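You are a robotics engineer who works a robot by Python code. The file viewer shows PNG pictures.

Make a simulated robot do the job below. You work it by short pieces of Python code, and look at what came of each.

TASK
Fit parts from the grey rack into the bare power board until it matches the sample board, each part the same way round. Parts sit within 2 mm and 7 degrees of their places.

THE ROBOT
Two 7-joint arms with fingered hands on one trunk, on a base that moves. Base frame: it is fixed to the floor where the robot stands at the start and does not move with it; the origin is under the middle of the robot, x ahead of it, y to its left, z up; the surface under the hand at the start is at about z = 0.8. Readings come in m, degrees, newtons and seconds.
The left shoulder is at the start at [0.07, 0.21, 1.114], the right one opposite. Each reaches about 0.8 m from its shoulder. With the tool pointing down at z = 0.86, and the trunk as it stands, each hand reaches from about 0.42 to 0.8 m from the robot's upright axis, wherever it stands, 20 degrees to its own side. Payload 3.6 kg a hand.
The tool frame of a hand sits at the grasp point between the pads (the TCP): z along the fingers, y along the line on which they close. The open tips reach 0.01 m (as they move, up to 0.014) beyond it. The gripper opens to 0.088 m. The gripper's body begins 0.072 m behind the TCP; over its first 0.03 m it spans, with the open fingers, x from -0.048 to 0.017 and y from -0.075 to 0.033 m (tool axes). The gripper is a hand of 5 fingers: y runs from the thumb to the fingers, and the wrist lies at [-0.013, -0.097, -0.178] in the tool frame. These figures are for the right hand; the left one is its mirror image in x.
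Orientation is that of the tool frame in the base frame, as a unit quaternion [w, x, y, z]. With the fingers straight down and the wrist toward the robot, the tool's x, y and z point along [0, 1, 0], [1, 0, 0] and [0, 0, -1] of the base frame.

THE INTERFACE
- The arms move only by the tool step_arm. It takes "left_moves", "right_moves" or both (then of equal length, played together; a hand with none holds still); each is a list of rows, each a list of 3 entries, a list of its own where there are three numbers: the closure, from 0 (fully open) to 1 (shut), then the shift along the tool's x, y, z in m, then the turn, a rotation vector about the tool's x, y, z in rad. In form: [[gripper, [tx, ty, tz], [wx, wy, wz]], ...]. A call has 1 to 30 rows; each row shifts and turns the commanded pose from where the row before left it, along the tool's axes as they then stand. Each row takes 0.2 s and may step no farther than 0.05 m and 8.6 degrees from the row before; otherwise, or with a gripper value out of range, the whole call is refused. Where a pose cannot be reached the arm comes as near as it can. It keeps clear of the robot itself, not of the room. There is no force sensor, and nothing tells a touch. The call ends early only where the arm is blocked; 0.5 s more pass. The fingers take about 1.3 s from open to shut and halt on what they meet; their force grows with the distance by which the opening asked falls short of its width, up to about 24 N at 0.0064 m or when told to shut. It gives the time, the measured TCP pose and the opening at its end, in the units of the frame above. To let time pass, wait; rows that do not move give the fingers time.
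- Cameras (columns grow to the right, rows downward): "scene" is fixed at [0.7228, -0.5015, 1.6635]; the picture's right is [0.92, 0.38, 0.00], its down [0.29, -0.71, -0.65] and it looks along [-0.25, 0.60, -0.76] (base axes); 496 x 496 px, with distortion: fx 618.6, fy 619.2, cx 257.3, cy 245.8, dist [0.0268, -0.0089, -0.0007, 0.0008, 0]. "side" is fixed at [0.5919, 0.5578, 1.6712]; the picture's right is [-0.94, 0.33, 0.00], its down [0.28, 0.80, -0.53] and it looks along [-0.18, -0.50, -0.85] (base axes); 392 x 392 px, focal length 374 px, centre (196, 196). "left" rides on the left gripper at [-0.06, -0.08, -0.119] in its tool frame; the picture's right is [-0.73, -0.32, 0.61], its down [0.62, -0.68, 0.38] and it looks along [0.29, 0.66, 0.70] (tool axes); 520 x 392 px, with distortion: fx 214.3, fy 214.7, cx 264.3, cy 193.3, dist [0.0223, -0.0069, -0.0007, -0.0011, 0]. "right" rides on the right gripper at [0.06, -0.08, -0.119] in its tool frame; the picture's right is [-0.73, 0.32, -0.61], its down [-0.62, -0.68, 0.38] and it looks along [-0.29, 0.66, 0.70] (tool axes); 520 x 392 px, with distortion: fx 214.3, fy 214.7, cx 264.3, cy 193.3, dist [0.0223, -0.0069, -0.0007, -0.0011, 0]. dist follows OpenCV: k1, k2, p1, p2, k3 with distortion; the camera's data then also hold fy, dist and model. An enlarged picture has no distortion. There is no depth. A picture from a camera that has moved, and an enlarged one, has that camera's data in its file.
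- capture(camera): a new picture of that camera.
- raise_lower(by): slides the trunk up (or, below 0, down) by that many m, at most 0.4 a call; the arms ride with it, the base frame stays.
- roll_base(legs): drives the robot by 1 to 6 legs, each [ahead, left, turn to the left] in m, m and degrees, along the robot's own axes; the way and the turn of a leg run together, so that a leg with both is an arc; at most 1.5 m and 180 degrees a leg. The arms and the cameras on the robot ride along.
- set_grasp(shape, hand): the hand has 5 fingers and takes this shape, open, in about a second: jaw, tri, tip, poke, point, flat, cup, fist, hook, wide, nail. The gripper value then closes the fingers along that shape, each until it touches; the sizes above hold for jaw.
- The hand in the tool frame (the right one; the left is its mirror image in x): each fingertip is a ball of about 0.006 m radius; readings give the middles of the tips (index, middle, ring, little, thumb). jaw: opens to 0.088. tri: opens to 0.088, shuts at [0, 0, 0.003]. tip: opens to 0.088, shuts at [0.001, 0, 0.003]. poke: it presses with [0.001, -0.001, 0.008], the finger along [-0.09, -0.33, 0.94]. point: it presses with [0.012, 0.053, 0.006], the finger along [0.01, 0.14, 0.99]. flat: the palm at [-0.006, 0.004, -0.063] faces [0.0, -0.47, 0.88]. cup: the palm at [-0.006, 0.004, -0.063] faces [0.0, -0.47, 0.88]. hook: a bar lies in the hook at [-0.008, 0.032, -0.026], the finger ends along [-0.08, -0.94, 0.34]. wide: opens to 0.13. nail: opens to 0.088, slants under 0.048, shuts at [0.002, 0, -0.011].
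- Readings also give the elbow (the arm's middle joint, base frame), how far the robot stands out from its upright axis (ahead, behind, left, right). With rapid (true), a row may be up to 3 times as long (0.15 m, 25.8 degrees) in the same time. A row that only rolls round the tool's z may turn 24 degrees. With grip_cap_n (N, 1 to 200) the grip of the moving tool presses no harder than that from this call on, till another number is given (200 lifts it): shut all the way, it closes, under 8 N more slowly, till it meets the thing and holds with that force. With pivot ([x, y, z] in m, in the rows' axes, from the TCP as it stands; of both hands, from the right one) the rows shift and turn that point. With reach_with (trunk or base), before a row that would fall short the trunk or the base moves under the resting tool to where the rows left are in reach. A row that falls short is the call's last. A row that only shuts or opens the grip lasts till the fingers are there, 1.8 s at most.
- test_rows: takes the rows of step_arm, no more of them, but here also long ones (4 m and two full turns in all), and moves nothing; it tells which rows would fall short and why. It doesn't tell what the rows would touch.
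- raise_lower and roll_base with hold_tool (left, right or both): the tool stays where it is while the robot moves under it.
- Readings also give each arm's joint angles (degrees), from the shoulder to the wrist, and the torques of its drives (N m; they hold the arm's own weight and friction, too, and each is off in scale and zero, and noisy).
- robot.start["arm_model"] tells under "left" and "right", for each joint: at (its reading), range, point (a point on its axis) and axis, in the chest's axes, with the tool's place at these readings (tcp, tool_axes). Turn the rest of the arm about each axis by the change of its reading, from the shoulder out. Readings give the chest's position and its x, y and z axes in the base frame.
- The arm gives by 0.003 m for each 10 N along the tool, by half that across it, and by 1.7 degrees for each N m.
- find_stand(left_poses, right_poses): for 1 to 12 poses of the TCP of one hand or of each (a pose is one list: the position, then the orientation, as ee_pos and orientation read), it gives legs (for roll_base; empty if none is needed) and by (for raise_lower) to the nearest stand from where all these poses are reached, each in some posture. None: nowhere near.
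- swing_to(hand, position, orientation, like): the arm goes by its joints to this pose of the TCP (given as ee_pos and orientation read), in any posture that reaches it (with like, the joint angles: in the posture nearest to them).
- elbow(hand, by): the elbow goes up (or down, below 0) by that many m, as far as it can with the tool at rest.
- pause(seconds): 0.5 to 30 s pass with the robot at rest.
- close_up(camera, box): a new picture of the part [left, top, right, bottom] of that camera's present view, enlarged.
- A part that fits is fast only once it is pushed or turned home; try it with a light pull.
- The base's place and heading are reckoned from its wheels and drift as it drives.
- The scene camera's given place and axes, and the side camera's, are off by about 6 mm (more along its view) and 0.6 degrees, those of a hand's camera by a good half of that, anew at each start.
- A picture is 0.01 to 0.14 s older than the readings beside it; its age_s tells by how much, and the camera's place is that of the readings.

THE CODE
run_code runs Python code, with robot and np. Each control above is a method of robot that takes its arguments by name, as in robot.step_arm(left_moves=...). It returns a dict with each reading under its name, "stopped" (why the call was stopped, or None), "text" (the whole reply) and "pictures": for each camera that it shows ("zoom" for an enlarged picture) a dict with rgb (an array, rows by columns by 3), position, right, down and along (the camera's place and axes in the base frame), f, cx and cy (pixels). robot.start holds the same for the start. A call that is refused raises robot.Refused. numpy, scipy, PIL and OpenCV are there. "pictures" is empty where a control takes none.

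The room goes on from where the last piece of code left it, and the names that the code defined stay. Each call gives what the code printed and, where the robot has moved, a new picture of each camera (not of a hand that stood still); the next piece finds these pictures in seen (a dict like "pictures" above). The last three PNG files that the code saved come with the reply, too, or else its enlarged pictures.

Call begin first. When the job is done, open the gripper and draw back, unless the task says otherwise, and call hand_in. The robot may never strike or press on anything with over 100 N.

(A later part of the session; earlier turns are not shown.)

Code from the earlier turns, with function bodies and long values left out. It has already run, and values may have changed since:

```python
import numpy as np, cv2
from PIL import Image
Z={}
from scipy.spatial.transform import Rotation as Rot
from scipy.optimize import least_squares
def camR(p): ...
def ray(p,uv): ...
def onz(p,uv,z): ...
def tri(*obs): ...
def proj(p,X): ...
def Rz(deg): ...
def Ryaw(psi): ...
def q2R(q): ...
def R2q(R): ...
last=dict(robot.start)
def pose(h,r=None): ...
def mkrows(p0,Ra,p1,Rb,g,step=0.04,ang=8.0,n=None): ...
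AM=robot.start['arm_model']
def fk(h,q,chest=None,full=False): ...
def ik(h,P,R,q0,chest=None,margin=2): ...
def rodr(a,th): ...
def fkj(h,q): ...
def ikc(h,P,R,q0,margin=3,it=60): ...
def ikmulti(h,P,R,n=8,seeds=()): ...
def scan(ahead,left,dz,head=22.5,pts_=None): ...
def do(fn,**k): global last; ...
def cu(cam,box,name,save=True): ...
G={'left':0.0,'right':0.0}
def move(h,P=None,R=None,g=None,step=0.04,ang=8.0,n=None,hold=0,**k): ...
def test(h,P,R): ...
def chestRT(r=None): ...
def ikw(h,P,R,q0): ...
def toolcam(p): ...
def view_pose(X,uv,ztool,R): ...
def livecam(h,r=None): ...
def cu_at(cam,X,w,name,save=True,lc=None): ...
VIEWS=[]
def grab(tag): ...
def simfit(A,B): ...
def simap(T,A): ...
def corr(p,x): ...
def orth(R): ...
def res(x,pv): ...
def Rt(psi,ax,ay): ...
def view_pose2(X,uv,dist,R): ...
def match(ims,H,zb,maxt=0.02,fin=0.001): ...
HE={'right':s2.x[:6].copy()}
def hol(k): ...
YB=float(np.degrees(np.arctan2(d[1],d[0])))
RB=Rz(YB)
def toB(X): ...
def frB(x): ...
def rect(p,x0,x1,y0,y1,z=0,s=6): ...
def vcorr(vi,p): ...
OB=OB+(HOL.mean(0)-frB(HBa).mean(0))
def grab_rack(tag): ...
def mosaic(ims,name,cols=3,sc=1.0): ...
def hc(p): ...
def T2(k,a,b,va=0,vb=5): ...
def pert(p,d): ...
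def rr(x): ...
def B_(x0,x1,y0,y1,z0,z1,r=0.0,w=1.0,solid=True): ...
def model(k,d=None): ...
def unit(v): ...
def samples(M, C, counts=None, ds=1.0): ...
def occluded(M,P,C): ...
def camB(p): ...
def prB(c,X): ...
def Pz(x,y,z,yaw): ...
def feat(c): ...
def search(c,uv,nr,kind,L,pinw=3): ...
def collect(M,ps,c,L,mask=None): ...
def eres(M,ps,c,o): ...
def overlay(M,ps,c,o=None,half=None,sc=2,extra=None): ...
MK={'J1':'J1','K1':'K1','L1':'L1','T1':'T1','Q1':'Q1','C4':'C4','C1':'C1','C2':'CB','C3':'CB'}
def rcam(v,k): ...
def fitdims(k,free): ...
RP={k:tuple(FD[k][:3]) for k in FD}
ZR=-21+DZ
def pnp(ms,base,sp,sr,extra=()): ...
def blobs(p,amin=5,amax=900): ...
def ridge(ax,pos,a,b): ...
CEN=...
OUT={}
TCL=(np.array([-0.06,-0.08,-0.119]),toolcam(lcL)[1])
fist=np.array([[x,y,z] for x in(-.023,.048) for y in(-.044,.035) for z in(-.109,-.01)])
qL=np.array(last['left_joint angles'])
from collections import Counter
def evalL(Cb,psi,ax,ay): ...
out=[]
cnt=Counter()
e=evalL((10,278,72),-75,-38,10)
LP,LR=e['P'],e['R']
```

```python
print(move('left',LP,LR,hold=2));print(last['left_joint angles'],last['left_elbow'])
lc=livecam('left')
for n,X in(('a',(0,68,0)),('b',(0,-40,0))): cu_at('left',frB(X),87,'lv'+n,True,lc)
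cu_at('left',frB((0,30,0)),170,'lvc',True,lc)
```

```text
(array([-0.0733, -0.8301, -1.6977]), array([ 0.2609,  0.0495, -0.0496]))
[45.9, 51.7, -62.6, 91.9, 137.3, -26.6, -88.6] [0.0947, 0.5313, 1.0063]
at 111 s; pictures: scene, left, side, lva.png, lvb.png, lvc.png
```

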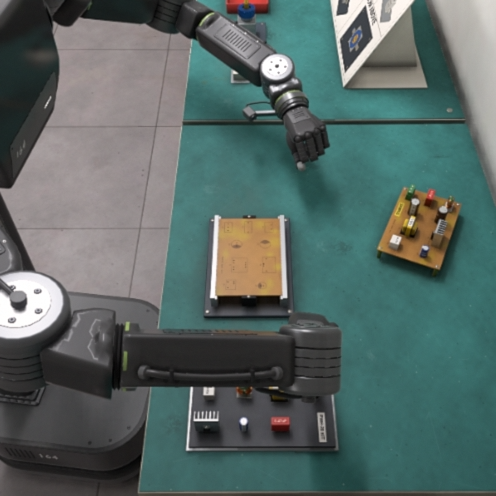

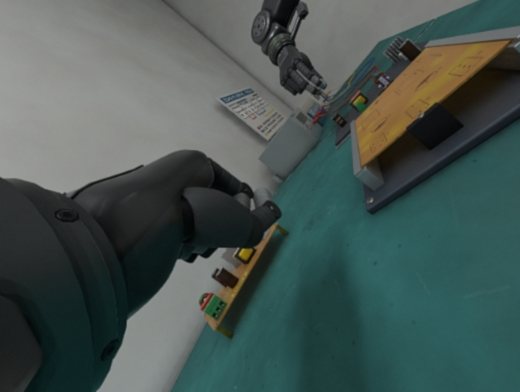

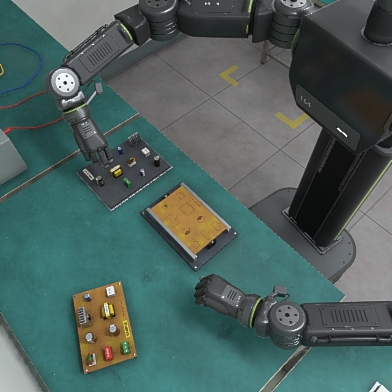

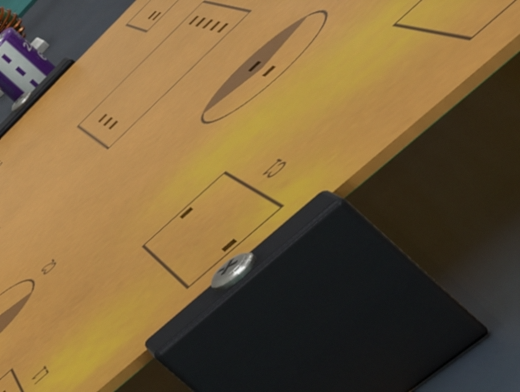

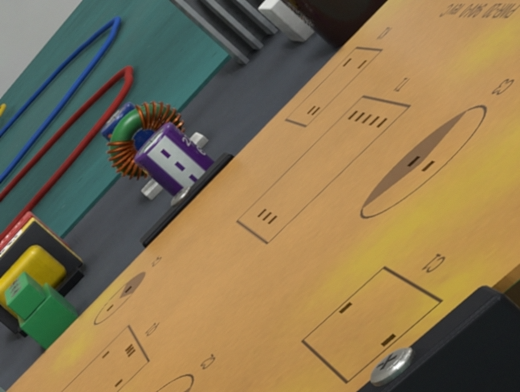

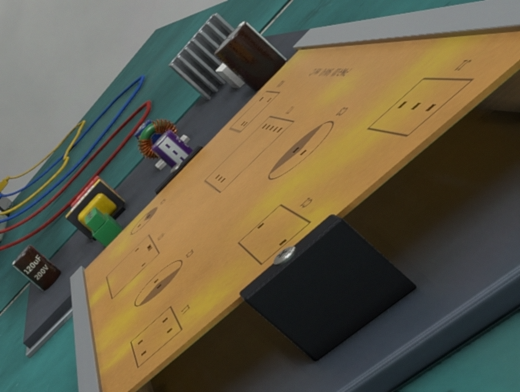

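```python
def board_pts():
    P=[];T=[]
    for k,o in OUT.items():
        if isinstance(o,tuple):
            x0,x1,y0,y1=o
            for a,b in(((x0,y0),(x1,y0)),((x0,y1),(x1,y1)),((x0,y0),(x0,y1)),((x1,y0),(x1,y1))):
                a=np.array(a+(0,));b=np.array(b+(0,));l=np.linalg.norm(b-a);t=np.arange(1.5,l-1.4,1.0)[:,None]/l
                P.append(a+(b-a)*t);T.append(np.broadcast_to((b-a)/l,(len(t),3)))
        else:
            R={'C4':6.87}.get(k,9.37);a=np.radians({'C3':90,'C2':-90,'C4':0}[k]+np.arange(-105,106,6.));u=np.stack([np.cos(a),np.sin(a),0*a],1)
            P.append(np.array([CEN[k][0]-.05,CEN[k][1]-.06,0])+R*u);T.append(np.cross([0,0,1],u))
    return np.vstack(P),np.vstack(T)
BP,BT=board_pts()
FIT={}   # fitted parts: name->pose
def cpert(c,x,piv):
    q=dict(c);Rr=cv2.Rodrigues(np.array(x[3:6],float))[0];q['C']=c['C']+x[:3];q['R']=Rr@c['R'];return q
def samp(c,uv):
    return cv2.remap(c['rgb'],(uv[:,:1]-.5).astype(np.float32),(uv[:,1:]-.5).astype(np.float32),cv2.INTER_LINEAR)[:,0].astype(float)
def locate(cs,sp=0.8,sr=0.003,Ls=(1.6,.8,.4),x0=None,occ=()):
    x=np.zeros(6) if x0 is None else x0.copy()
    for c in cs: feat(c)
    for L in Ls:
        os=[]
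        for c in cs:
            q=cpert(c,x,0);fr=((BP-q['C'])@q['R'])[:,2]>20;uv=prB(q,BP);tg=unit(prB(q,BP+.1*BT)-uv);nr=np.stack([tg[:,1],-tg[:,0]],1);H,W=c['rgb'].shape[:2]
            ok=fr&(uv[:,0]>6)&(uv[:,1]>6)&(uv[:,0]<W-6)&(uv[:,1]<H-6)
            for k,(t,R) in list(FIT.items())+list(occ): ok&=~occluded(model(MK[k]),(BP-t)@R,R.T@(q['C']-t))
            i=np.nonzero(ok)[0]
            if len(i)<3: continue
            pxmm=c['f']/np.median(((BP[i]-q['C'])@q['R'])[:,2])
            off,w=search(q,uv[i],nr[i],np.ones(len(i),int),max(2,L*pxmm));tgt=uv[i]+off[:,None]*nr[i]
            for sg in(-1,1):
                col=samp(c,tgt+sg*4*nr[i]);w=w*((col[:,0]>1.45*col[:,2])&(col[:,1]>0.55*col[:,0])&(col[:,0]>col[:,1])&(col[:,0]>45))
            os.append((c,i,nr[i],tgt,w))
        if not os: return cs,x,(0,9)
        def f(x): return np.r_[np.concatenate([((prB(cpert(c,x,0),BP[i])-tgt)*nr).sum(1)*w for c,i,nr,tgt,w in os]),x[:3]/sp*.7,x[3:]/sr*.7]
        s=least_squares(f,x,loss='cauchy',f_scale=1.5 if L>1 else .5,x_scale=[1,1,1,.005,.005,.005],max_nfev=20);x=s.x
    w=np.concatenate([o[4] for o in os]);r=s.fun[:-6][w>.3]
    return [cpert(c,x,0) for c in cs],x,(int((np.abs(r)<.7).sum()),round(float(np.median(np.abs(r))),2) if len(r) else 9)
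# left camera: first fix by the holes
HE['left']=np.zeros(6)
cl=[((0,79.25,0),'lva',(229.5,246)),((0,56.75,0),'lva',(186.5,213.5)),((-20,31.75,0),'lva',(269.5,71.5)),((-20,24.25,0),'lva',(255,66.5)),((-36,75.62,0),'lvc',(430.5,109)),((-36,60.38,0),'lvc',(402.5,104.5)),((41.5,73,0),'lvc',(143.5,355.5)),((32.5,63,0),'lvc',(159.5,322.5)),((-33,-66,0),'lvb',(349,66)),((-4,-18,0),'lvb',(267.5,217))]
s=least_squares(lambda x:np.r_[np.ravel([proj(corr(Z[n],x),frB(X))[0]-u for X,n,u in cl]),x[:3]/.003,x[3:]/.006],np.zeros(6),x_scale=1e-3);print(s.x*1000,s.fun.round(1));HE['left']=s.x
cs,x,q=locate([camB(hc(Z[n])) for n in('lva','lvb','lvc')],2,.01);print(x,q,cs[0]['C'])
for V in VIEWS[:4]:
    cs,x,q=locate([camB(hc(p)) for p in V['ims']]);print(x,q,toB(OB+V['d'][:3]))
CMD={}
def tool_from_cam(h):
    p=livecam(h);Rt_=orth(camR(p))@orth(TCn[h][1]).T;return p['position']-Rt_@TCn[h][0],Rt_
def nomcam(a,b,c): return orth(np.array([a,b,c]).T)
Rs=[toolcam(V['lc'])[1] for V in VIEWS]
TCn={'right':(np.array([.06,-.08,-.119]),orth(np.mean(Rs,0)))};print(np.mean([toolcam(V['lc'])[0] for V in VIEWS],0),TCn['right'][1].T)
LOG=[]
def mv(P=None,R=None,g=None,step=0.04,ang=8.0,n=None,hold=0,h='right',**k):
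    p0,Ra=CMD[h];P=p0 if P is None else np.array(P,float);R=Ra if R is None else R
    if g is not None: G[h]=g
    rows=mkrows(p0,Ra,P,R,G[h],step,ang,n)+[[G[h],[0,0,0],[0,0,0]]]*hold
    for i in range(0,len(rows),30):
        r=do('step_arm',**{h+'_moves':rows[i:i+30]},**k)
        if r.get('stopped'): CMD[h]=pose(h);print(r['text'][:600]);raise RuntimeError('stopped')
    CMD[h]=(P,R);p,Rr=pose(h);e=np.r_[RB.T@(p-P)*1000,RB.T@np.degrees(Rot.from_matrix(Rr@R.T).as_rotvec())];LOG.append(e)
    if np.linalg.norm(e[:3])>5 or np.linalg.norm(e[3:])>2: print('OFF',e,r['text'][:300])
    return e.round(2)
def Rp(psi): return Ryaw(YB+psi)
CMD['right']=tool_from_cam('right')
def rackP(k,z): return frB([RP[k][0]+.4,RP[k][1],ZR+z])
print(test('right',rackP('C1',60),Rp(90)))
print(mv(rackP('C1',70),Rp(90),g=0.76,hold=2));print(mv(rackP('C1',40),hold=2));print(last['right_joint angles'],last['right_fingertips'],last['right_finger_gap'])
```

```text
[ 2.1729 -0.5886 -7.26    3.5409 -0.1538 -2.791 ] [-1.3  0.3 -0.9  0.8 -0.   0.7  0.1  1.   1.4 -1.9  0.9  0.1 -1.4 -1.3  4.3 -1.5 -0.5 -1.6 -0.2  1.3  0.7 -0.2 -2.4  0.6 -0.  -0.5]
[-0.0392  1.553   1.6334  0.0048 -0.0023  0.0004] (1104, 0.07) [  4.6925 284.1375  72.3142]
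[ 0.6129 -0.0336  0.1192 -0.0012 -0.0008 -0.0002] (672, 0.07) [ 0.6912 -0.0432  0.1617]
[ 0.4272 -0.0605  0.4388 -0.0019  0.0001 -0.0002] (981, 0.05) [ 0.5633 -0.0635  0.5554]
[ 0.231  -0.1802  1.0461  0.0011 -0.0006  0.0006] (773, 0.06) [ 0.2439 -0.238   1.0005]
[ 0.1338 -0.5482 -0.5393 -0.0003  0.0006 -0.0005] (884, 0.05) [ 0.0968 -0.5302 -0.5843]
[ 0.06   -0.0791 -0.1196] [[-0.7261  0.3227 -0.6072]
 [-0.6232 -0.682   0.3828]
 [-0.2905  0.6563  0.6963]]
every row is in reach
[ 0.72 -0.82 -1.03 -0.25 -0.07  0.1 ]
[ 0.26 -0.63 -1.03 -0.34  0.07 -0.04]
[86.2, 45.9, -111.1, 47.0, 141.7, -79.5, -108.1] [[0.0076, 0.0158, 0.003], [-0.007, 0.0161, 0.0035], [-0.0211, -0.0071, -0.0468], [-0.03, -0.0061, -0.052], [0.0002, -0.0171, 0.0013]] 0.0205
at 114 s; pictures: scene, right, side
```

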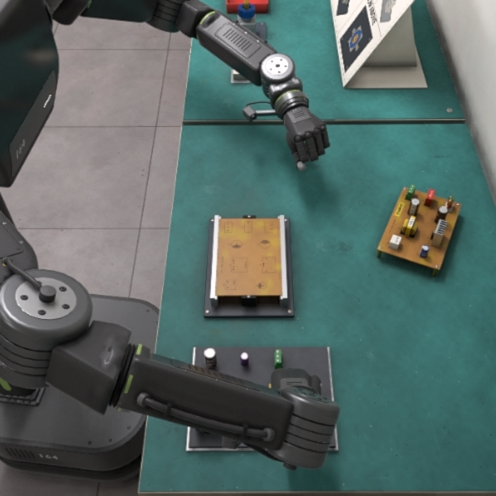

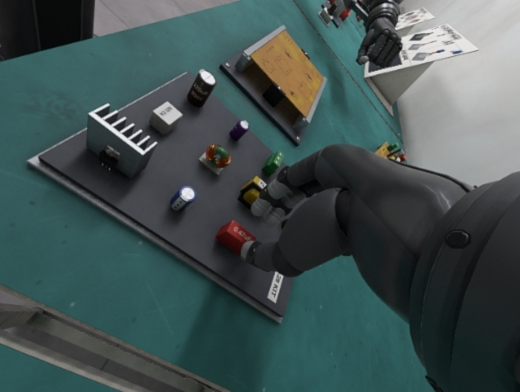

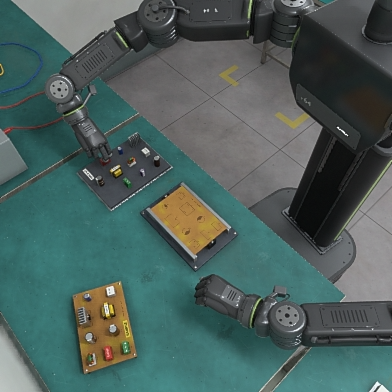

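```python
he=HE['right'];TCt=((TCn['right'][0]+TCn['right'][1]@he[:3])*1000,TCn['right'][1]@Rot.from_rotvec(he[3:]).as_matrix())
def toolB(c): 
    R=c['R']@TCt[1].T;return c['C']-R@TCt[0],R
R0B=lambda psi:Ryaw(psi)
def yawtilt(R,R_ref): return np.degrees(Rot.from_matrix(R@R_ref.T).as_rotvec())
def finger_spheres(tool,tips=None,shape=None):
    t,R=tool;tips=np.array(last['right_fingertips'] if tips is None else tips)*1000;S=[]
    for i in((0,1) if (shape or last['right_shape'])=='tri' else (0,)):
        for dz,dy,r in[(0,0,6.8),(-5,.5,7),(-10,1.5,7.5),(-16,3,8),(-23,5,9),(-31,7,10),(-40,9,11)]: S.append(np.r_[tips[i]+[0,dy,dz],r])
    for dz,dy,r in[(0,0,6.8),(-5,-.5,7.5),(-10,-1.5,8.5),(-16,-3,9),(-23,-5,10.5),(-31,-7,13),(-42,-9,17)]: S.append(np.r_[tips[4]+[0,dy,dz],r])
    S=np.array(S);S[:,:3]=S[:,:3]@R.T+t;return S
def mkmask(S):
    def m(c,X):
        d=unit(X-c['C']);v=S[:,:3]-c['C'];al=d@v.T;perp2=(v**2).sum(1)[None]-al**2
        return ((perp2<S[:,3][None]**2)&(al<np.linalg.norm(X-c['C'],axis=1)[:,None]+2)).any(1)
    return m
INRACK=set(RP)
def rackpose(k): return Pz(RP[k][0],RP[k][1],ZR,RP[k][2])
def locate_rack(cs,parts,mask=None,Ls=(1.5,.8,.4,.3)):
    x=np.zeros(6)
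    for c in cs: feat(c)
    for L in Ls:
        os=[]
        for c in cs:
            for k in parts:
                q=cpert(c,x,0);t=rackpose(k)[0]
                if ((t-q['C'])@q['R'])[2]<30: continue
                M=model(MK[k]);o=collect(M,rackpose(k),q,L,mask)
                if o: 
                    t,R=rackpose(k);o['X']=samples(M,R.T@(q['C']-t),o['rec'])[0][o['idx']]@R.T+t;os.append((c,o))
        def f(x): return np.r_[np.concatenate([((prB(cpert(c,x,0),o['X'])-o['tgt'])*o['nr']).sum(1)*o['w'] for c,o in os]),x[:3]/.8*2,x[3:]/.002*2]
        s=least_squares(f,x,loss='cauchy',f_scale=1.5 if L>1 else .6,x_scale=[1,1,1,.005,.005,.005],max_nfev=20);x=s.x
    return [cpert(c,x,0) for c in cs],x,np.median(np.abs(s.fun[:-6])).round(2)
def drawS(c,S):
    im=c['rgb'].copy()
    for s_ in S:
        u=prB(c,s_[None,:3])[0];r=s_[3]*c['f']/((s_[:3]-c['C'])@c['R'])[2];cv2.circle(im,(int(u[0]),int(u[1])),int(r),(0,255,255),1)
    return im
def rack_look(k):
    ps=[cu('right',[205,205,292,270],'g0',False),cu('right',[110,110,310,260],'g1',False)]
    cs=[camB(hc(p)) for p in ps];S=finger_spheres(toolB(cs[0]))
    cs,x,q=locate_rack(cs,[j for j in INRACK],mkmask(S));t,R=toolB(cs[0])
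    return cs,t,R,x,q
cs,t,R,x,q=rack_look('C1');print(x,q,t,t-rackpose('C1')[0],toB(CMD['right'][0]),yawtilt(R,Ryaw(90)))
mosaic([drawS(cs[0],finger_spheres((t,R))),overlay(model('C1'),rackpose('C1'),cs[0]),drawS(cs[1],finger_spheres((t,R)))],'g')
```

```text
[-0.3031 -0.5252  0.5263  0.0027 -0.0042  0.0015] 0.19 [  50.3571 -297.7668   19.9574] [ 3.1504  0.265  40.6574] [  47.6066 -298.0318   19.3   ] [-0.0991 -0.08    0.1705]
at 114 s; pictures: g.png
```

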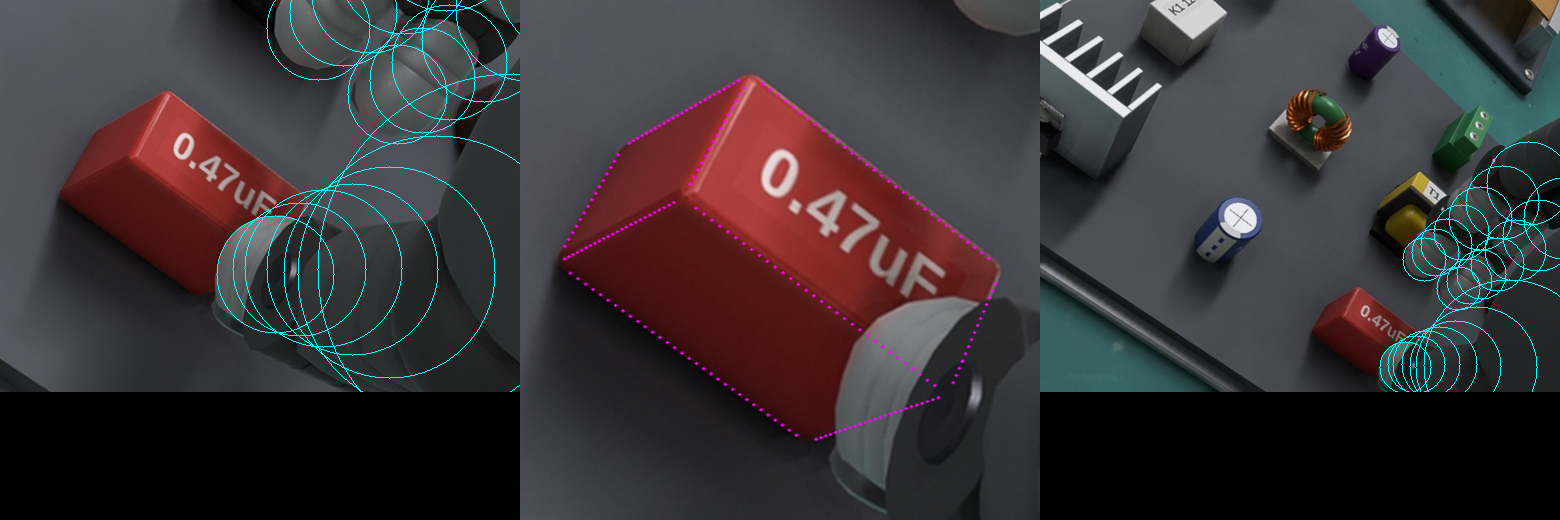

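```python
print('read',toB(pose('right')[0]),'cam',toB(tool_from_cam('right')[0]),last['chest position'])
for i in range(3):
    do('pause',seconds=0.5);print('read',toB(pose('right')[0]),'cam',toB(tool_from_cam('right')[0]),last['chest position'],last['right_joint angles'])
cs,t,R,x,q=rack_look('C1');print(x,q,t)
print(last['text'])
```

```text
read [  47.8684 -298.6586   18.2729] cam [  50.2704 -297.6595   18.9478] [-0.009, 0.0512, 1.1465]
read [  47.7761 -298.6201   18.3729] cam [  50.2388 -297.6185   19.0593] [-0.009, 0.0512, 1.1465] [86.2, 45.9, -111.1, 47.1, 141.7, -79.5, -108.1]
read [  47.7761 -298.6201   18.2729] cam [  50.2388 -297.6185   18.9593] [-0.009, 0.0512, 1.1465] [86.2, 45.9, -111.1, 47.1, 141.7, -79.5, -108.1]
read [  47.6838 -298.5816   18.2729] cam [  50.2204 -297.6143   18.953 ] [-0.009, 0.0512, 1.1465] [86.2, 45.9, -111.1, 47.1, 141.7, -79.5, -108.1]
[-0.4185 -0.5175  0.5478  0.003  -0.0042  0.0015] 0.18 [  50.1871 -297.6848   20.002 ]
time: 115.3
left_ee_pos: [0.4994, 0.3163, 0.8713]
left_orientation: [0.278, 0.892, 0.304, 0.186]
left_finger_gap: 0.0
left_shape: fist
left_fingertips: [[-0.0039, -0.0041, -0.0488], [0.0079, -0.0062, -0.0477], [0.0214, -0.0079, -0.0528], [0.0309, -0.0072, -0.0559], [-0.0169, 0.0147, -0.017]]
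left_joint angles: [46.3, 51.7, -63.5, 91.5, 138.6, -26.5, -89.9]
left_joint torques: [11.46, 3.62, 4.0, 3.15, 0.33, 0.09, 0.08]
left_elbow: [0.0957, 0.5308, 1.0113]
right_ee_pos: [0.6157, -0.1417, 0.8515]
right_orientation: [0.0, -0.198, 0.98, -0.002]
right_finger_gap: 0.0205
right_shape: tri
right_fingertips: [[0.0076, 0.0158, 0.003], [-0.007, 0.0161, 0.0035], [-0.0211, -0.0071, -0.0468], [-0.03, -0.0061, -0.052], [0.0002, -0.0171, 0.0013]]
right_joint angles: [86.2, 45.9, -111.1, 47.1, 141.7, -79.5, -108.1]
right_joint torques: [16.25, 0.7, 2.95, -0.54, 0.7, -0.11, 0.03]
right_elbow: [0.3878, -0.269, 1.1196]
trunk travel left (down, up): [-0.68, 0.26]
robot x, y, heading: [-0.0139, 0.0493, 15.5]
stands out: [0.628, 0.267, 0.509, 0.499]
chest position: [-0.009, 0.0512, 1.1465]
chest axes: [[0.9647, 0.2633, -0.0031], [-0.2633, 0.9647, 0.0003], [0.0031, 0.0006, 1.0]]
at 115 s; pictures: scene, side, 339_zoom.png, 340_zoom.png
```

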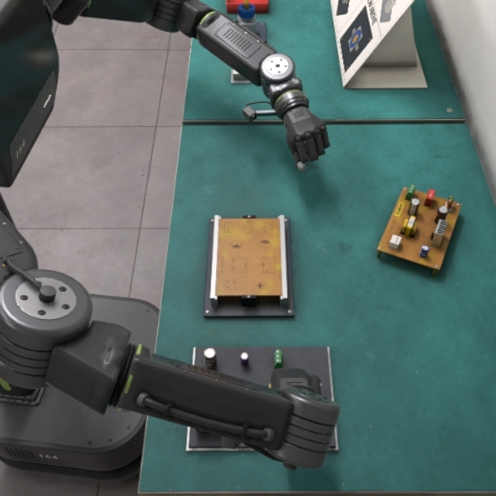

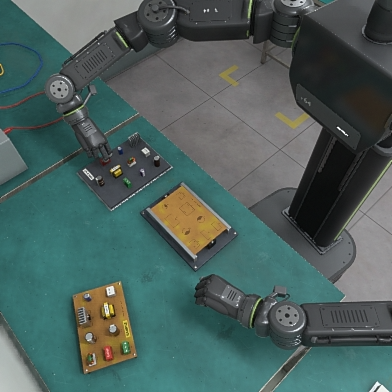

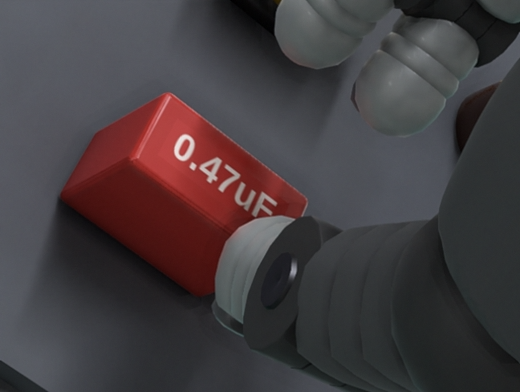

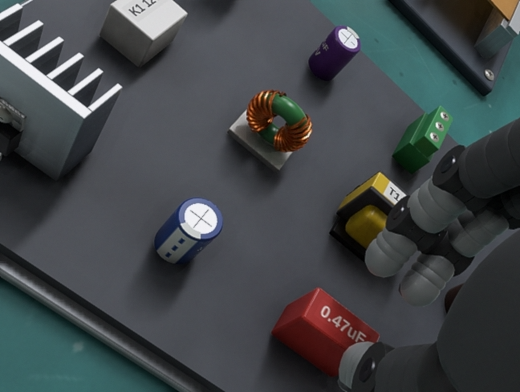

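```python
def rel(dB=(0,0,0),rot=(0,0,0),**k):
    P,R=CMD['right'];Rr=RB@Rot.from_rotvec(np.radians(rot)).as_matrix()@RB.T
    return mv(P+RB@np.array(dB,float)/1000,Rr@R,**k)
def goto_rack(k,psi,z,off=(0,0),it=1,step=0.01):
    tgt=rackpose(k)[0]+[off[0],off[1],z]
    cs,t,R,x,q=rack_look(k)
    for i in range(it):
        rel(tgt-t,-yawtilt(R,Ryaw(psi)),step=step,hold=2)
        cs,t,R,x,q=rack_look(k);print('at',(t-rackpose(k)[0]).round(2),yawtilt(R,Ryaw(psi)).round(2),q)
        if np.linalg.norm(t-tgt)<.4: break
    return cs,t,R
cs,t,R=goto_rack('C1',90,31)
cs,t,R=goto_rack('C1',90,16,it=2,step=0.006)
Image.fromarray(cs[0]['rgb']).save('g.png')
cu_at('side',rackP('C1',15),65,'gs')
```

```text
at [-0.57 -0.19 31.97] [-0.05 -0.04 -0.32] 0.19
at [-1.15 -0.19 14.93] [-0.02  0.24  0.14] 0.18
at [ 0.17  0.09 15.75] [-0.    0.22  0.16] 0.18
at 118 s; pictures: scene, right, side, g.png, gs.png
```

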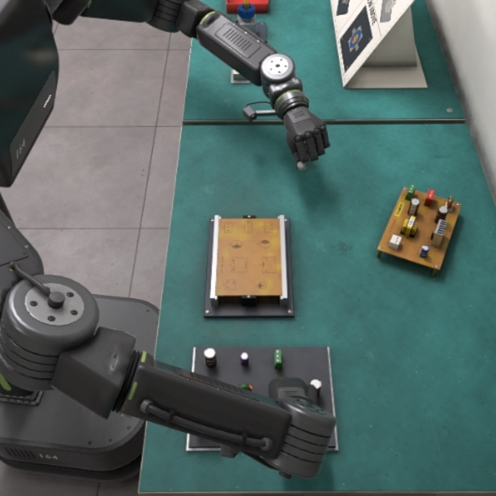

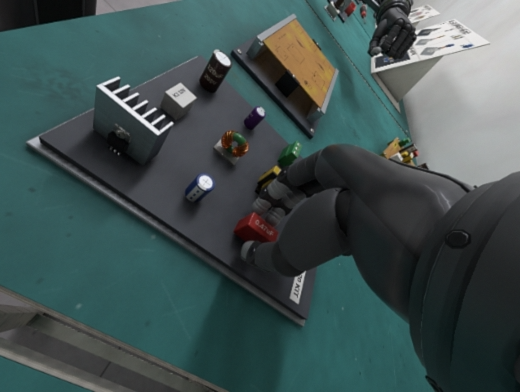

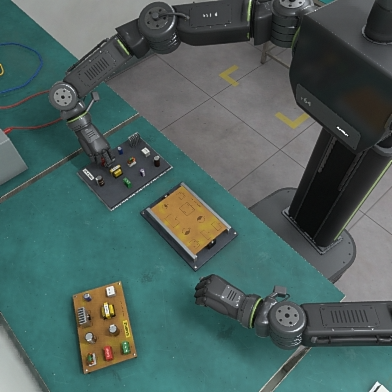

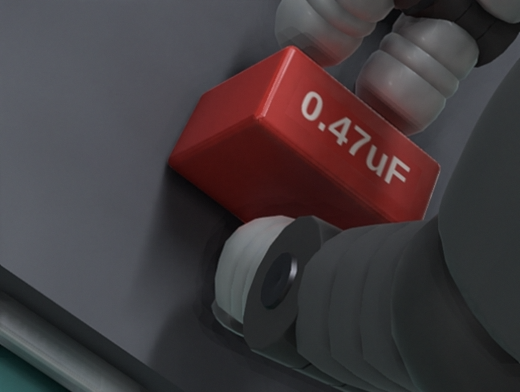

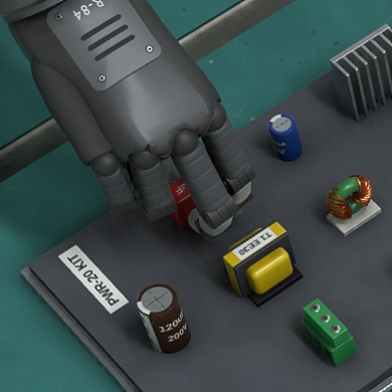

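```python
def ppert(ps,x,piv=np.array([0,0,10.])):
    t,R=ps;R2=cv2.Rodrigues(np.array(x[3:6],float))[0]@R;return (t+R@piv-R2@piv+x[:3],R2)
def fitpose(M,ps0,cs,mask=None,Ls=(1.5,.8,.5,.3),sp=2.,sr=.1,wts=None):
    x=np.zeros(6)
    for L in Ls:
        ps=ppert(ps0,x);os=[]
        for n,c in enumerate(cs):
            o=collect(M,ps,c,max(L,0),mask)
            if o: o['X']=samples(M,ps[1].T@(c['C']-ps[0]),o['rec'])[0][o['idx']];o['s']=(wts[n] if wts else 1);os.append((c,o))
        def f(x):
            t,R=ppert(ps0,x)
            return np.r_[np.concatenate([((prB(c,o['X']@R.T+t)-o['tgt'])*o['nr']).sum(1)*o['w']*o['s'] for c,o in os]),x[:3]/sp,x[3:]/sr]
        s=least_squares(f,x,loss='cauchy',f_scale=2 if L>1 else .6,x_scale=[1,1,1,.05,.05,.05],max_nfev=25);x=s.x
    t,R=ppert(ps0,x);st=[]
    for c,o in os:
        r=((prB(c,o['X']@R.T+t)-o['tgt'])*o['nr']).sum(1)[o['w']>.25];st.append((c['cam'],int((np.abs(r)<1).sum()),len(r),round(float(np.median(np.abs(r))),2) if len(r) else 0))
    return (t,R),st
def inv_comp(a,b): return (a[1].T@(b[0]-a[0]),a[1].T@b[1])
def comp(a,b): return (a[0]+a[1]@b[0],a[1]@b[1])
def grip(N,g=1.0):
    G['right']=g;r=do('step_arm',right_moves=[[g,[0,0,0],[0,0,0]]]+[[g,[0,0,0],[0,0,0]]]*4,grip_cap_n=N);print('gap',r['right_finger_gap'],r['right_fingertips'][:2],r['right_fingertips'][4])
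def rack_part(k,ps0=None):
    ps=[cu('right',[205,205,292,270],'g0',False),cu('right',[110,110,310,260],'g1',False)]
    cs=[camB(hc(p)) for p in ps];S=finger_spheres(toolB(cs[0]))
    cs,x,q=locate_rack(cs,[j for j in INRACK if j!=k],mkmask(S));tl=toolB(cs[0])
    pp,st=fitpose(model(MK[k]),comp(tl,ps0) if ps0 else rackpose(k),cs[:1],mkmask(finger_spheres(tl)))
    print('tool',(tl[0]-rackpose(k)[0]).round(2),'part',(pp[0]-rackpose(k)[0]).round(2),yawtilt(pp[1],rackpose(k)[1]).round(2),st)
    return inv_comp(tl,pp),overlay(model(MK[k]),pp,cs[0],half=22),cs[0]
ih,im0,c0=rack_part('C1')
grip(10)
ih,im1,c1=rack_part('C1');mosaic([im0,im1],'g',2)
```

```text
tool [ 0.12  0.24 15.57] part [-0.84 -1.12  1.44] [-0.22  0.17 -0.01] [('right', 78, 83, 0.16)]
gap 0.0071 [[0.0075, 0.0091, 0.0031], [-0.0065, 0.0092, 0.0036]] [0.0002, -0.0111, 0.0018]
tool [ 0.17  0.32 15.59] part [ 0.09 -0.33 -1.68] [-0.87  1.14 -2.14] [('right', 68, 79, 0.48)]
at 120 s; pictures: scene, right, side, g.png
```

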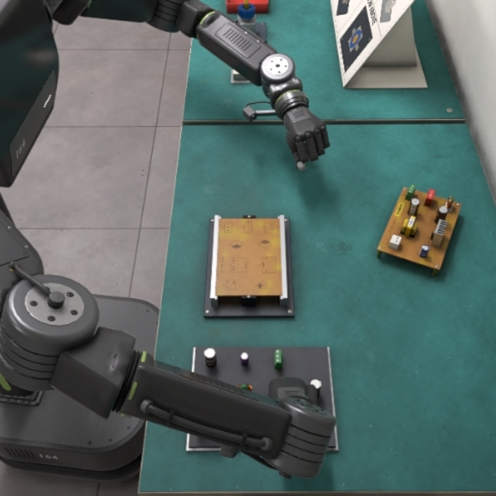

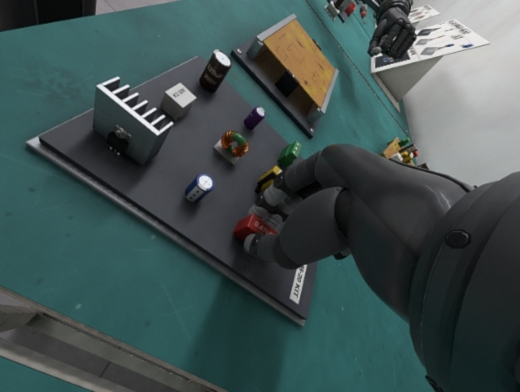

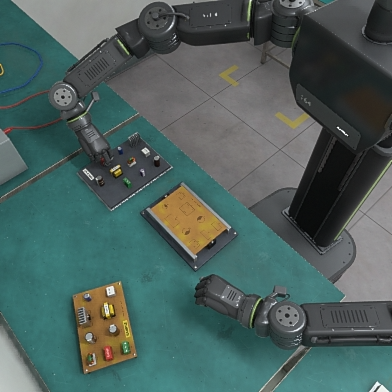

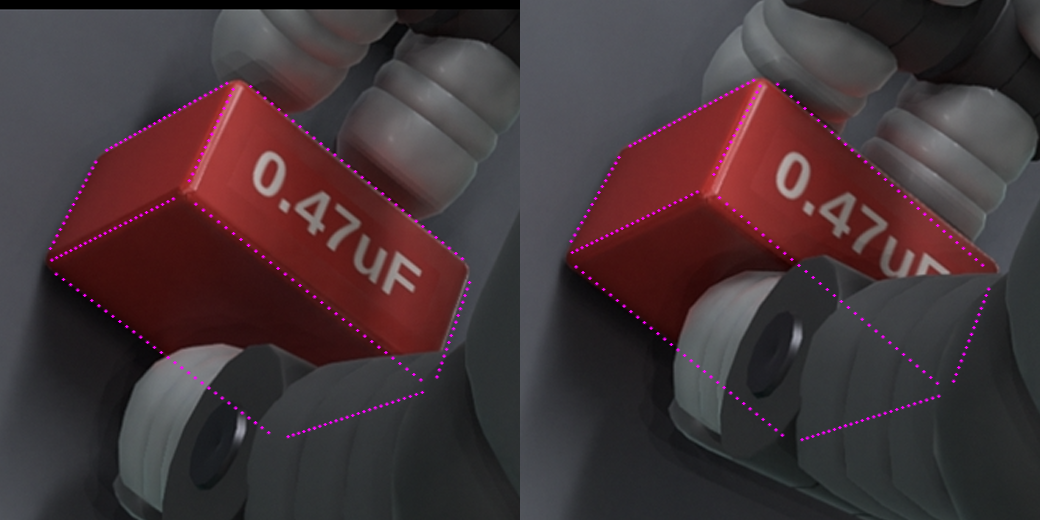

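```python
print(rel((0,0,10),step=0.002,hold=1))
ih,im1,c1=rack_part('C1',inv_comp((np.array([0.17,.32,15.59])+rackpose('C1')[0],Ryaw(90)),rackpose('C1')))
print(rel((0,0,50),step=0.015,hold=1))
p=cu('right',[205,205,292,270],'g2',False);print(last['right_finger_gap'],last['right_fingertips'])
p2=cu_at('left',rackP('C1',70),87,'g3',False)
mosaic([im1,p['rgb'],p2['rgb']],'g',3)
```

```text
[-0.51  0.95 -1.22 -0.46  0.31 -0.02]
tool [-0.64  1.2  25.04] part [-0.92  0.14  8.03] [-1.59  1.53 -1.74] [('right', 69, 82, 0.4)]
[-0.71 -0.05 -0.22 -0.37  0.18 -0.13]
0.0002 [[0.0072, 0.0042, 0.004], [-0.0077, 0.0037, 0.0029], [-0.0208, -0.005, -0.0487], [-0.0302, -0.0069, -0.0528], [0.0005, -0.0045, 0.0018]]
at 124 s; pictures: scene, right, side, g.png
```

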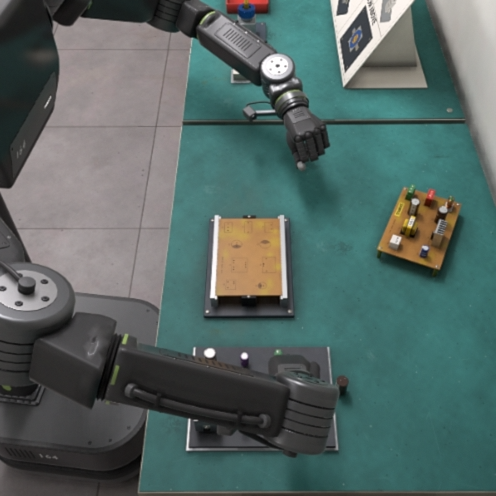

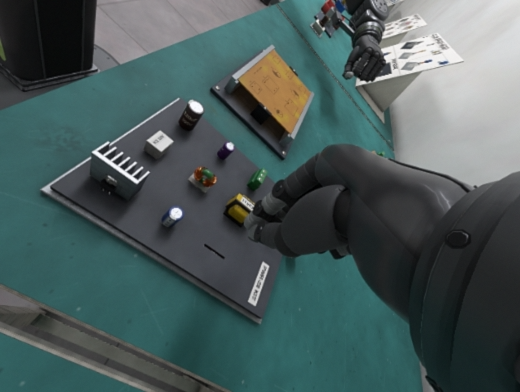

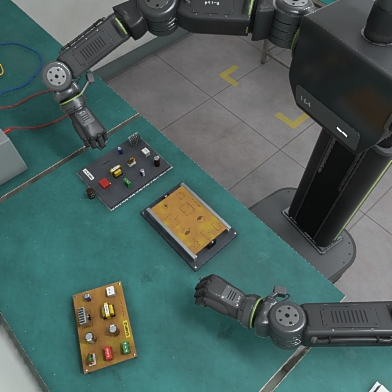

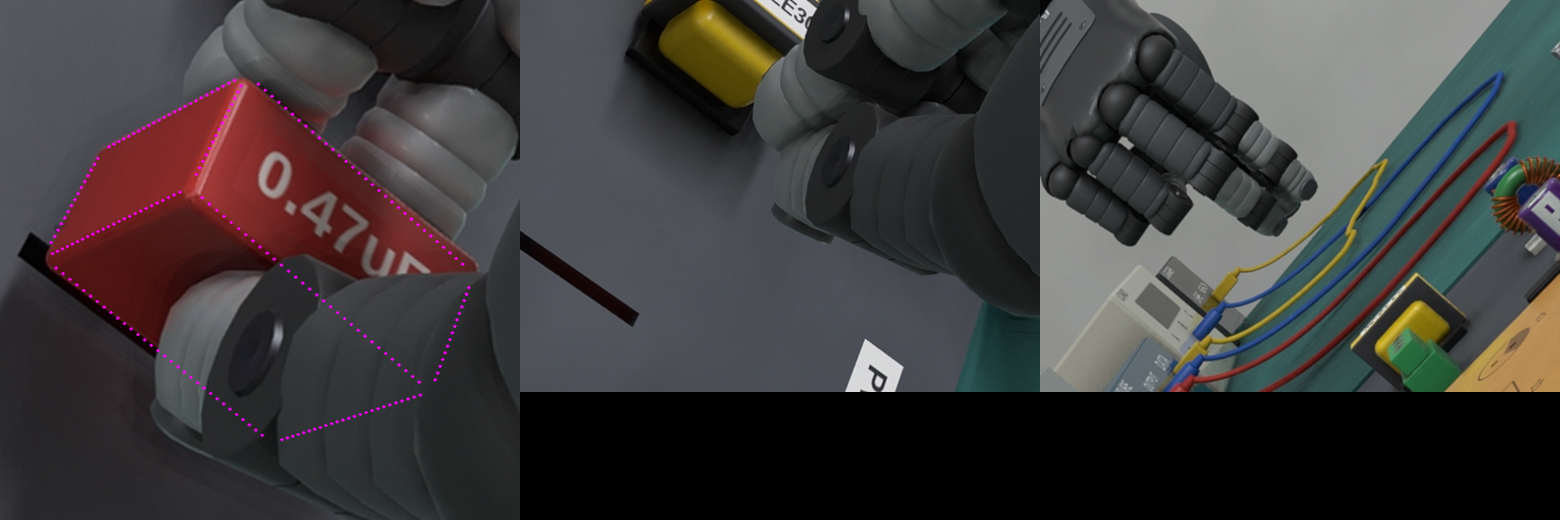

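```python
print(rel((0,0,25),step=0.015))
cu('side',[72,160,137,225],'x1');cu('scene',[295,345,378,428],'x2')
print(mv(view_pose(frB([100,-250,-20]),(150,235),0.925,Rp(60)),Rp(60),g=0.5,hold=2))
lc=livecam('right');cu_at('right',frB([105,-250,-20]),170,'x3',True,lc)
```

```text
[-0.05  0.76 -1.22 -0.35  0.29 -0.02]
[ 0.22 -0.68 -2.4  -0.21  0.1  -0.2 ]
at 127 s; pictures: scene, right, side, x1.png, x2.png, x3.png
```

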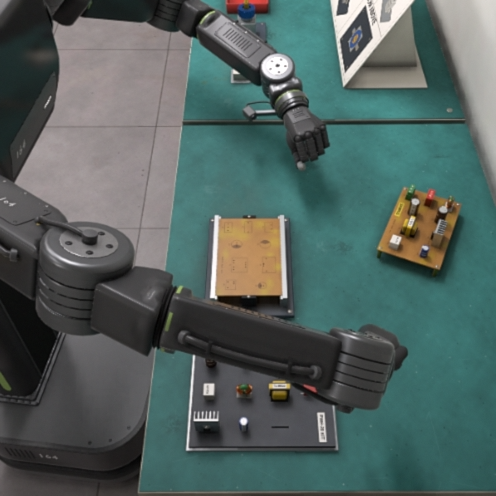

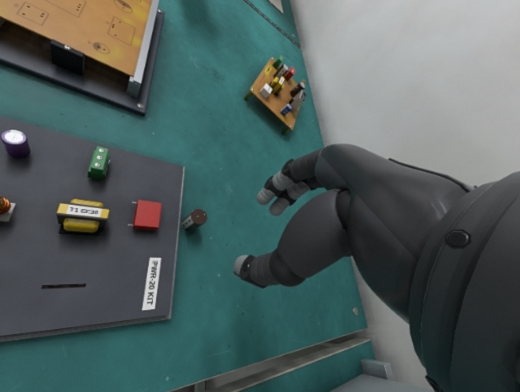

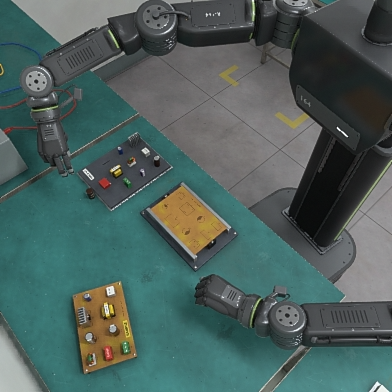

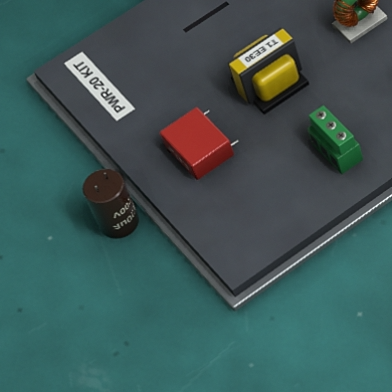

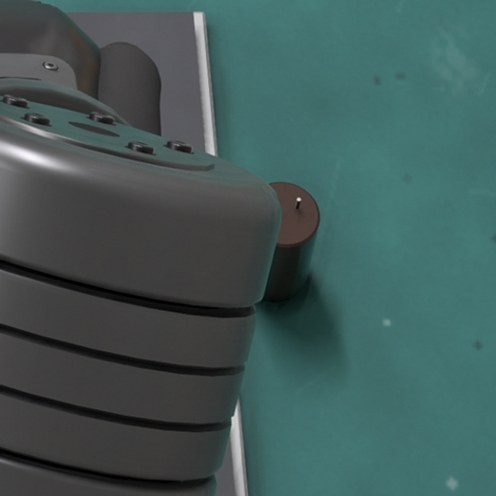

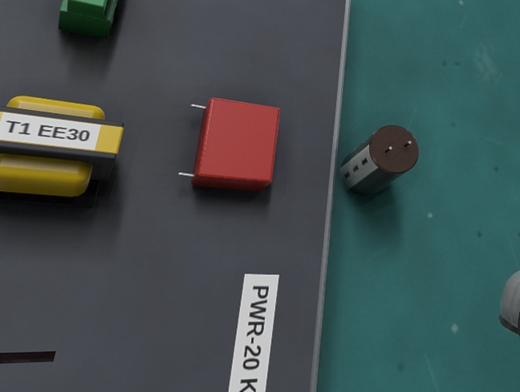

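```python
INRACK-={'C1','C3'}
print(test('right',rackP('C2',75),Rp(70)))
print(mv(rackP('C2',75),Rp(70),g=0.68,hold=2));print(mv(rackP('C2',50),hold=2))
cs,t,R=goto_rack('C2',70,43)
cs,t,R=goto_rack('C2',70,24,it=3,step=0.006)
print(last['right_finger_gap'],last['right_fingertips'])
ih,im0,c0=rack_part('C2')
grip(4)
ih,im1,c1=rack_part('C2')
do('pause',seconds=5);print(last['right_finger_gap'],last['right_fingertips'])
ih,im2,c2=rack_part('C2');mosaic([im0,im1,im2],'g',3)
```

```text
every row is in reach
[-1.79 -1.16 -0.63 -0.45 -0.2  -0.  ]
[ 0.75 -1.03 -1.63 -0.32  0.12 -0.  ]
at [ 1.1   0.1  42.83] [ 1.13  0.89 -0.03] 0.31
at [-1.54  1.28 24.63] [-1.25 -0.78 -0.03] 0.2
at [ 0.25  0.09 23.8 ] [-0.19 -0.26 -0.01] 0.19
0.0297 [[0.0068, 0.0202, 0.0026], [-0.0071, 0.0196, 0.0026], [-0.0211, -0.0062, -0.046], [-0.0314, -0.0069, -0.0519], [-0.0003, -0.0201, 0.0021]]
Traceback (most recent call last):
  File "code40", line 8, in <module>
    ih,im0,c0=rack_part('C2')
              ~~~~~~~~~^^^^^^
  File "code37", line 26, in rack_part
    cs,x,q=locate_rack(cs,[j for j in INRACK if j!=k],mkmask(S));tl=toolB(cs[0])
           ~~~~~~~~~~~^^^^^^^^^^^^^^^^^^^^^^^^^^^^^^^^^^^^^^^^^^
  File "code34", line 33, in locate_rack
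    s=least_squares(f,x,loss='cauchy',f_scale=1.5 if L>1 else .6,x_scale=[1,1,1,.005,.005,.005],max_nfev=20);x=s.x
  File "code34", line 32, in f
    def f(x): return np.r_[np.concatenate([((prB(cpert(c,x,0),o['X'])-o['tgt'])*o['nr']).sum(1)*o['w'] for c,o in os]),x[:3]/.8*2,x[3:]/.002*2]
                           ~~~~~~~~~~~~~~^^^^^^^^^^^^^^^^^^^^^^^^^^^^^^^^^^^^^^^^^^^^^^^^^^^^^^^^^^^^^^^^^^^^^^^^^^^^^
ValueError: need at least one array to concatenate
at 133 s; pictures: scene, right, side, 394_zoom.png, 395_zoom.png, 396_zoom.png
```

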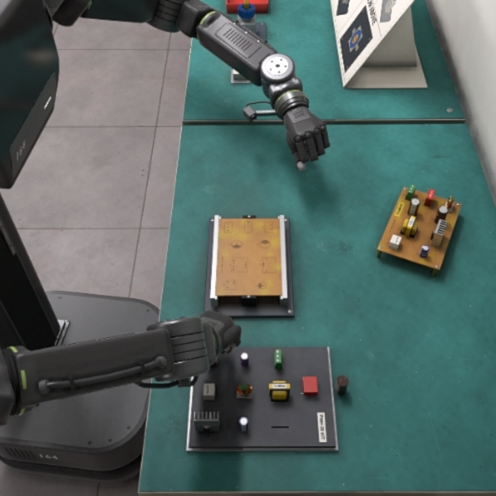

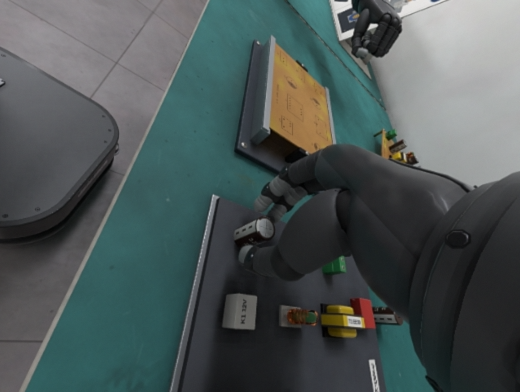

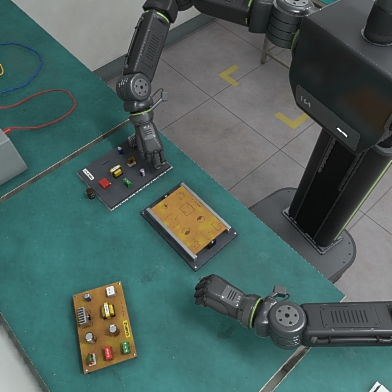

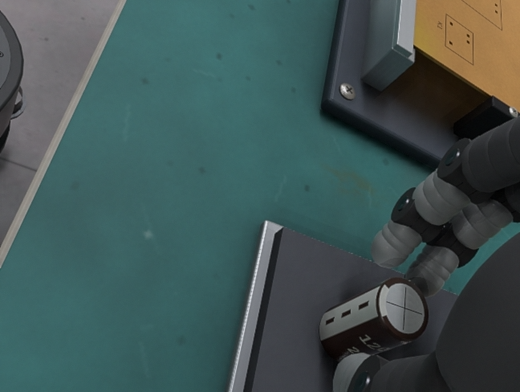

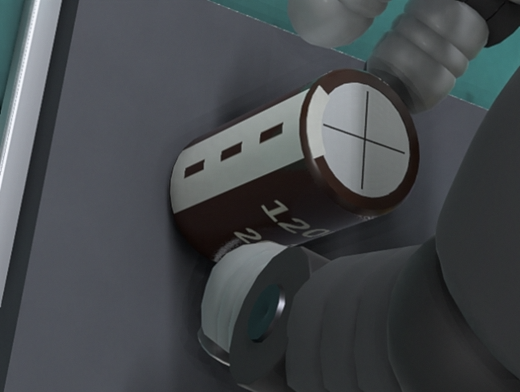

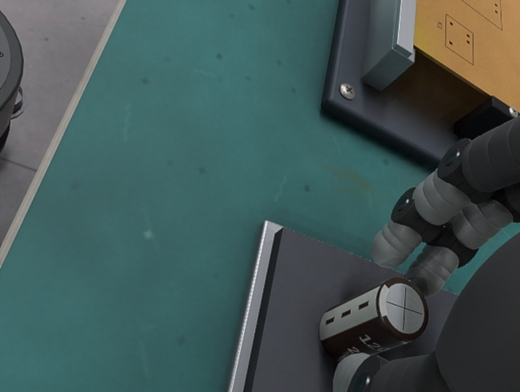

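```python
def rack_cams(skip=()):
    lc=livecam('right');lcc=hc(lc);c0=camB(lcc)
    ps=[cu('right',[205,205,292,270],'g0',False)];cand=[]
    for j in INRACK:
        if j in skip: continue
        X=rackpose(j)[0]+[0,0,10]
        if ((X-c0['C'])@c0['R'])[2]<40: continue
        u=proj(lcc,frB(X))[0]
        hid=(u[0]>255 and 140<u[1]<290) or (u[0]>400 and u[1]>140)
        if 25<u[0]<495 and 20<u[1]<372 and not hid and np.hypot(u[0]-248,u[1]-237)>35: cand.append((np.linalg.norm(X-c0['C']),j,X))
    for _,j,X in sorted(cand,key=lambda a:a[0])[:3]: ps.append(cu_at('right',frB(X),130,'g1',False,lcc))
    return [camB(hc(p)) for p in ps]
def rack_look(k):
    cs=rack_cams();S=finger_spheres(toolB(cs[0]))
    cs,x,q=locate_rack(cs,list(INRACK),mkmask(S));t,R=toolB(cs[0])
    return cs,t,R,x,q
def rack_part(k,ps0=None):
    cs=rack_cams((k,));S=finger_spheres(toolB(cs[0]))
    try: cs,x,q=locate_rack(cs,[j for j in INRACK if j!=k],mkmask(S))
    except ValueError: print('no rack fix')
    tl=toolB(cs[0])
    pp,st=fitpose(model(MK[k]),comp(tl,ps0) if ps0 else rackpose(k),cs[:1],mkmask(finger_spheres(tl)),sp=.5)
    ih=inv_comp(tl,pp)
    print('tool',(tl[0]-rackpose(k)[0]).round(2),'part',(pp[0]-rackpose(k)[0]).round(2),yawtilt(pp[1],rackpose(k)[1]).round(2),'inhand',ih[0].round(2),st)
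    return ih,overlay(model(MK[k]),pp,cs[0],half=22),cs[0]
ih,im0,c0=rack_part('C2')
grip(4)
ih,im1,c1=rack_part('C2')
do('pause',seconds=5);print(last['right_finger_gap'],last['right_fingertips'])
ih,im2,c2=rack_part('C2');mosaic([im0,im1,im2],'g',3)
```

```text
tool [ 0.06 -0.25 23.96] part [-0.01 -0.36 -0.05] [-0.27 -0.12 -0.03] inhand [ 0.31 -0.14 24.01] [('right', 81, 97, 0.32)]
gap 0.0127 [[0.0076, 0.0094, 0.0029], [-0.0074, 0.0101, 0.003]] [0.0012, -0.0146, 0.0025]
tool [-0.06 -0.08 23.94] part [ 0.63 -0.26 -3.26] [-1.11  2.   -0.15] inhand [-0.39  0.06 27.21] [('right', 34, 49, 0.32)]
0.0122 [[0.0076, 0.0094, 0.0029], [-0.0075, 0.0102, 0.0028], [-0.0209, -0.0037, -0.0522], [-0.0305, -0.0048, -0.057], [-0.0004, -0.0147, 0.0025]]
tool [-0.06 -0.02 23.97] part [-0.72 -1.7  -0.15] [-3.35  2.64  7.93] inhand [ 0.33 -1.81 24.12] [('right', 32, 44, 0.48)]
at 140 s; pictures: scene, right, side, g.png
```

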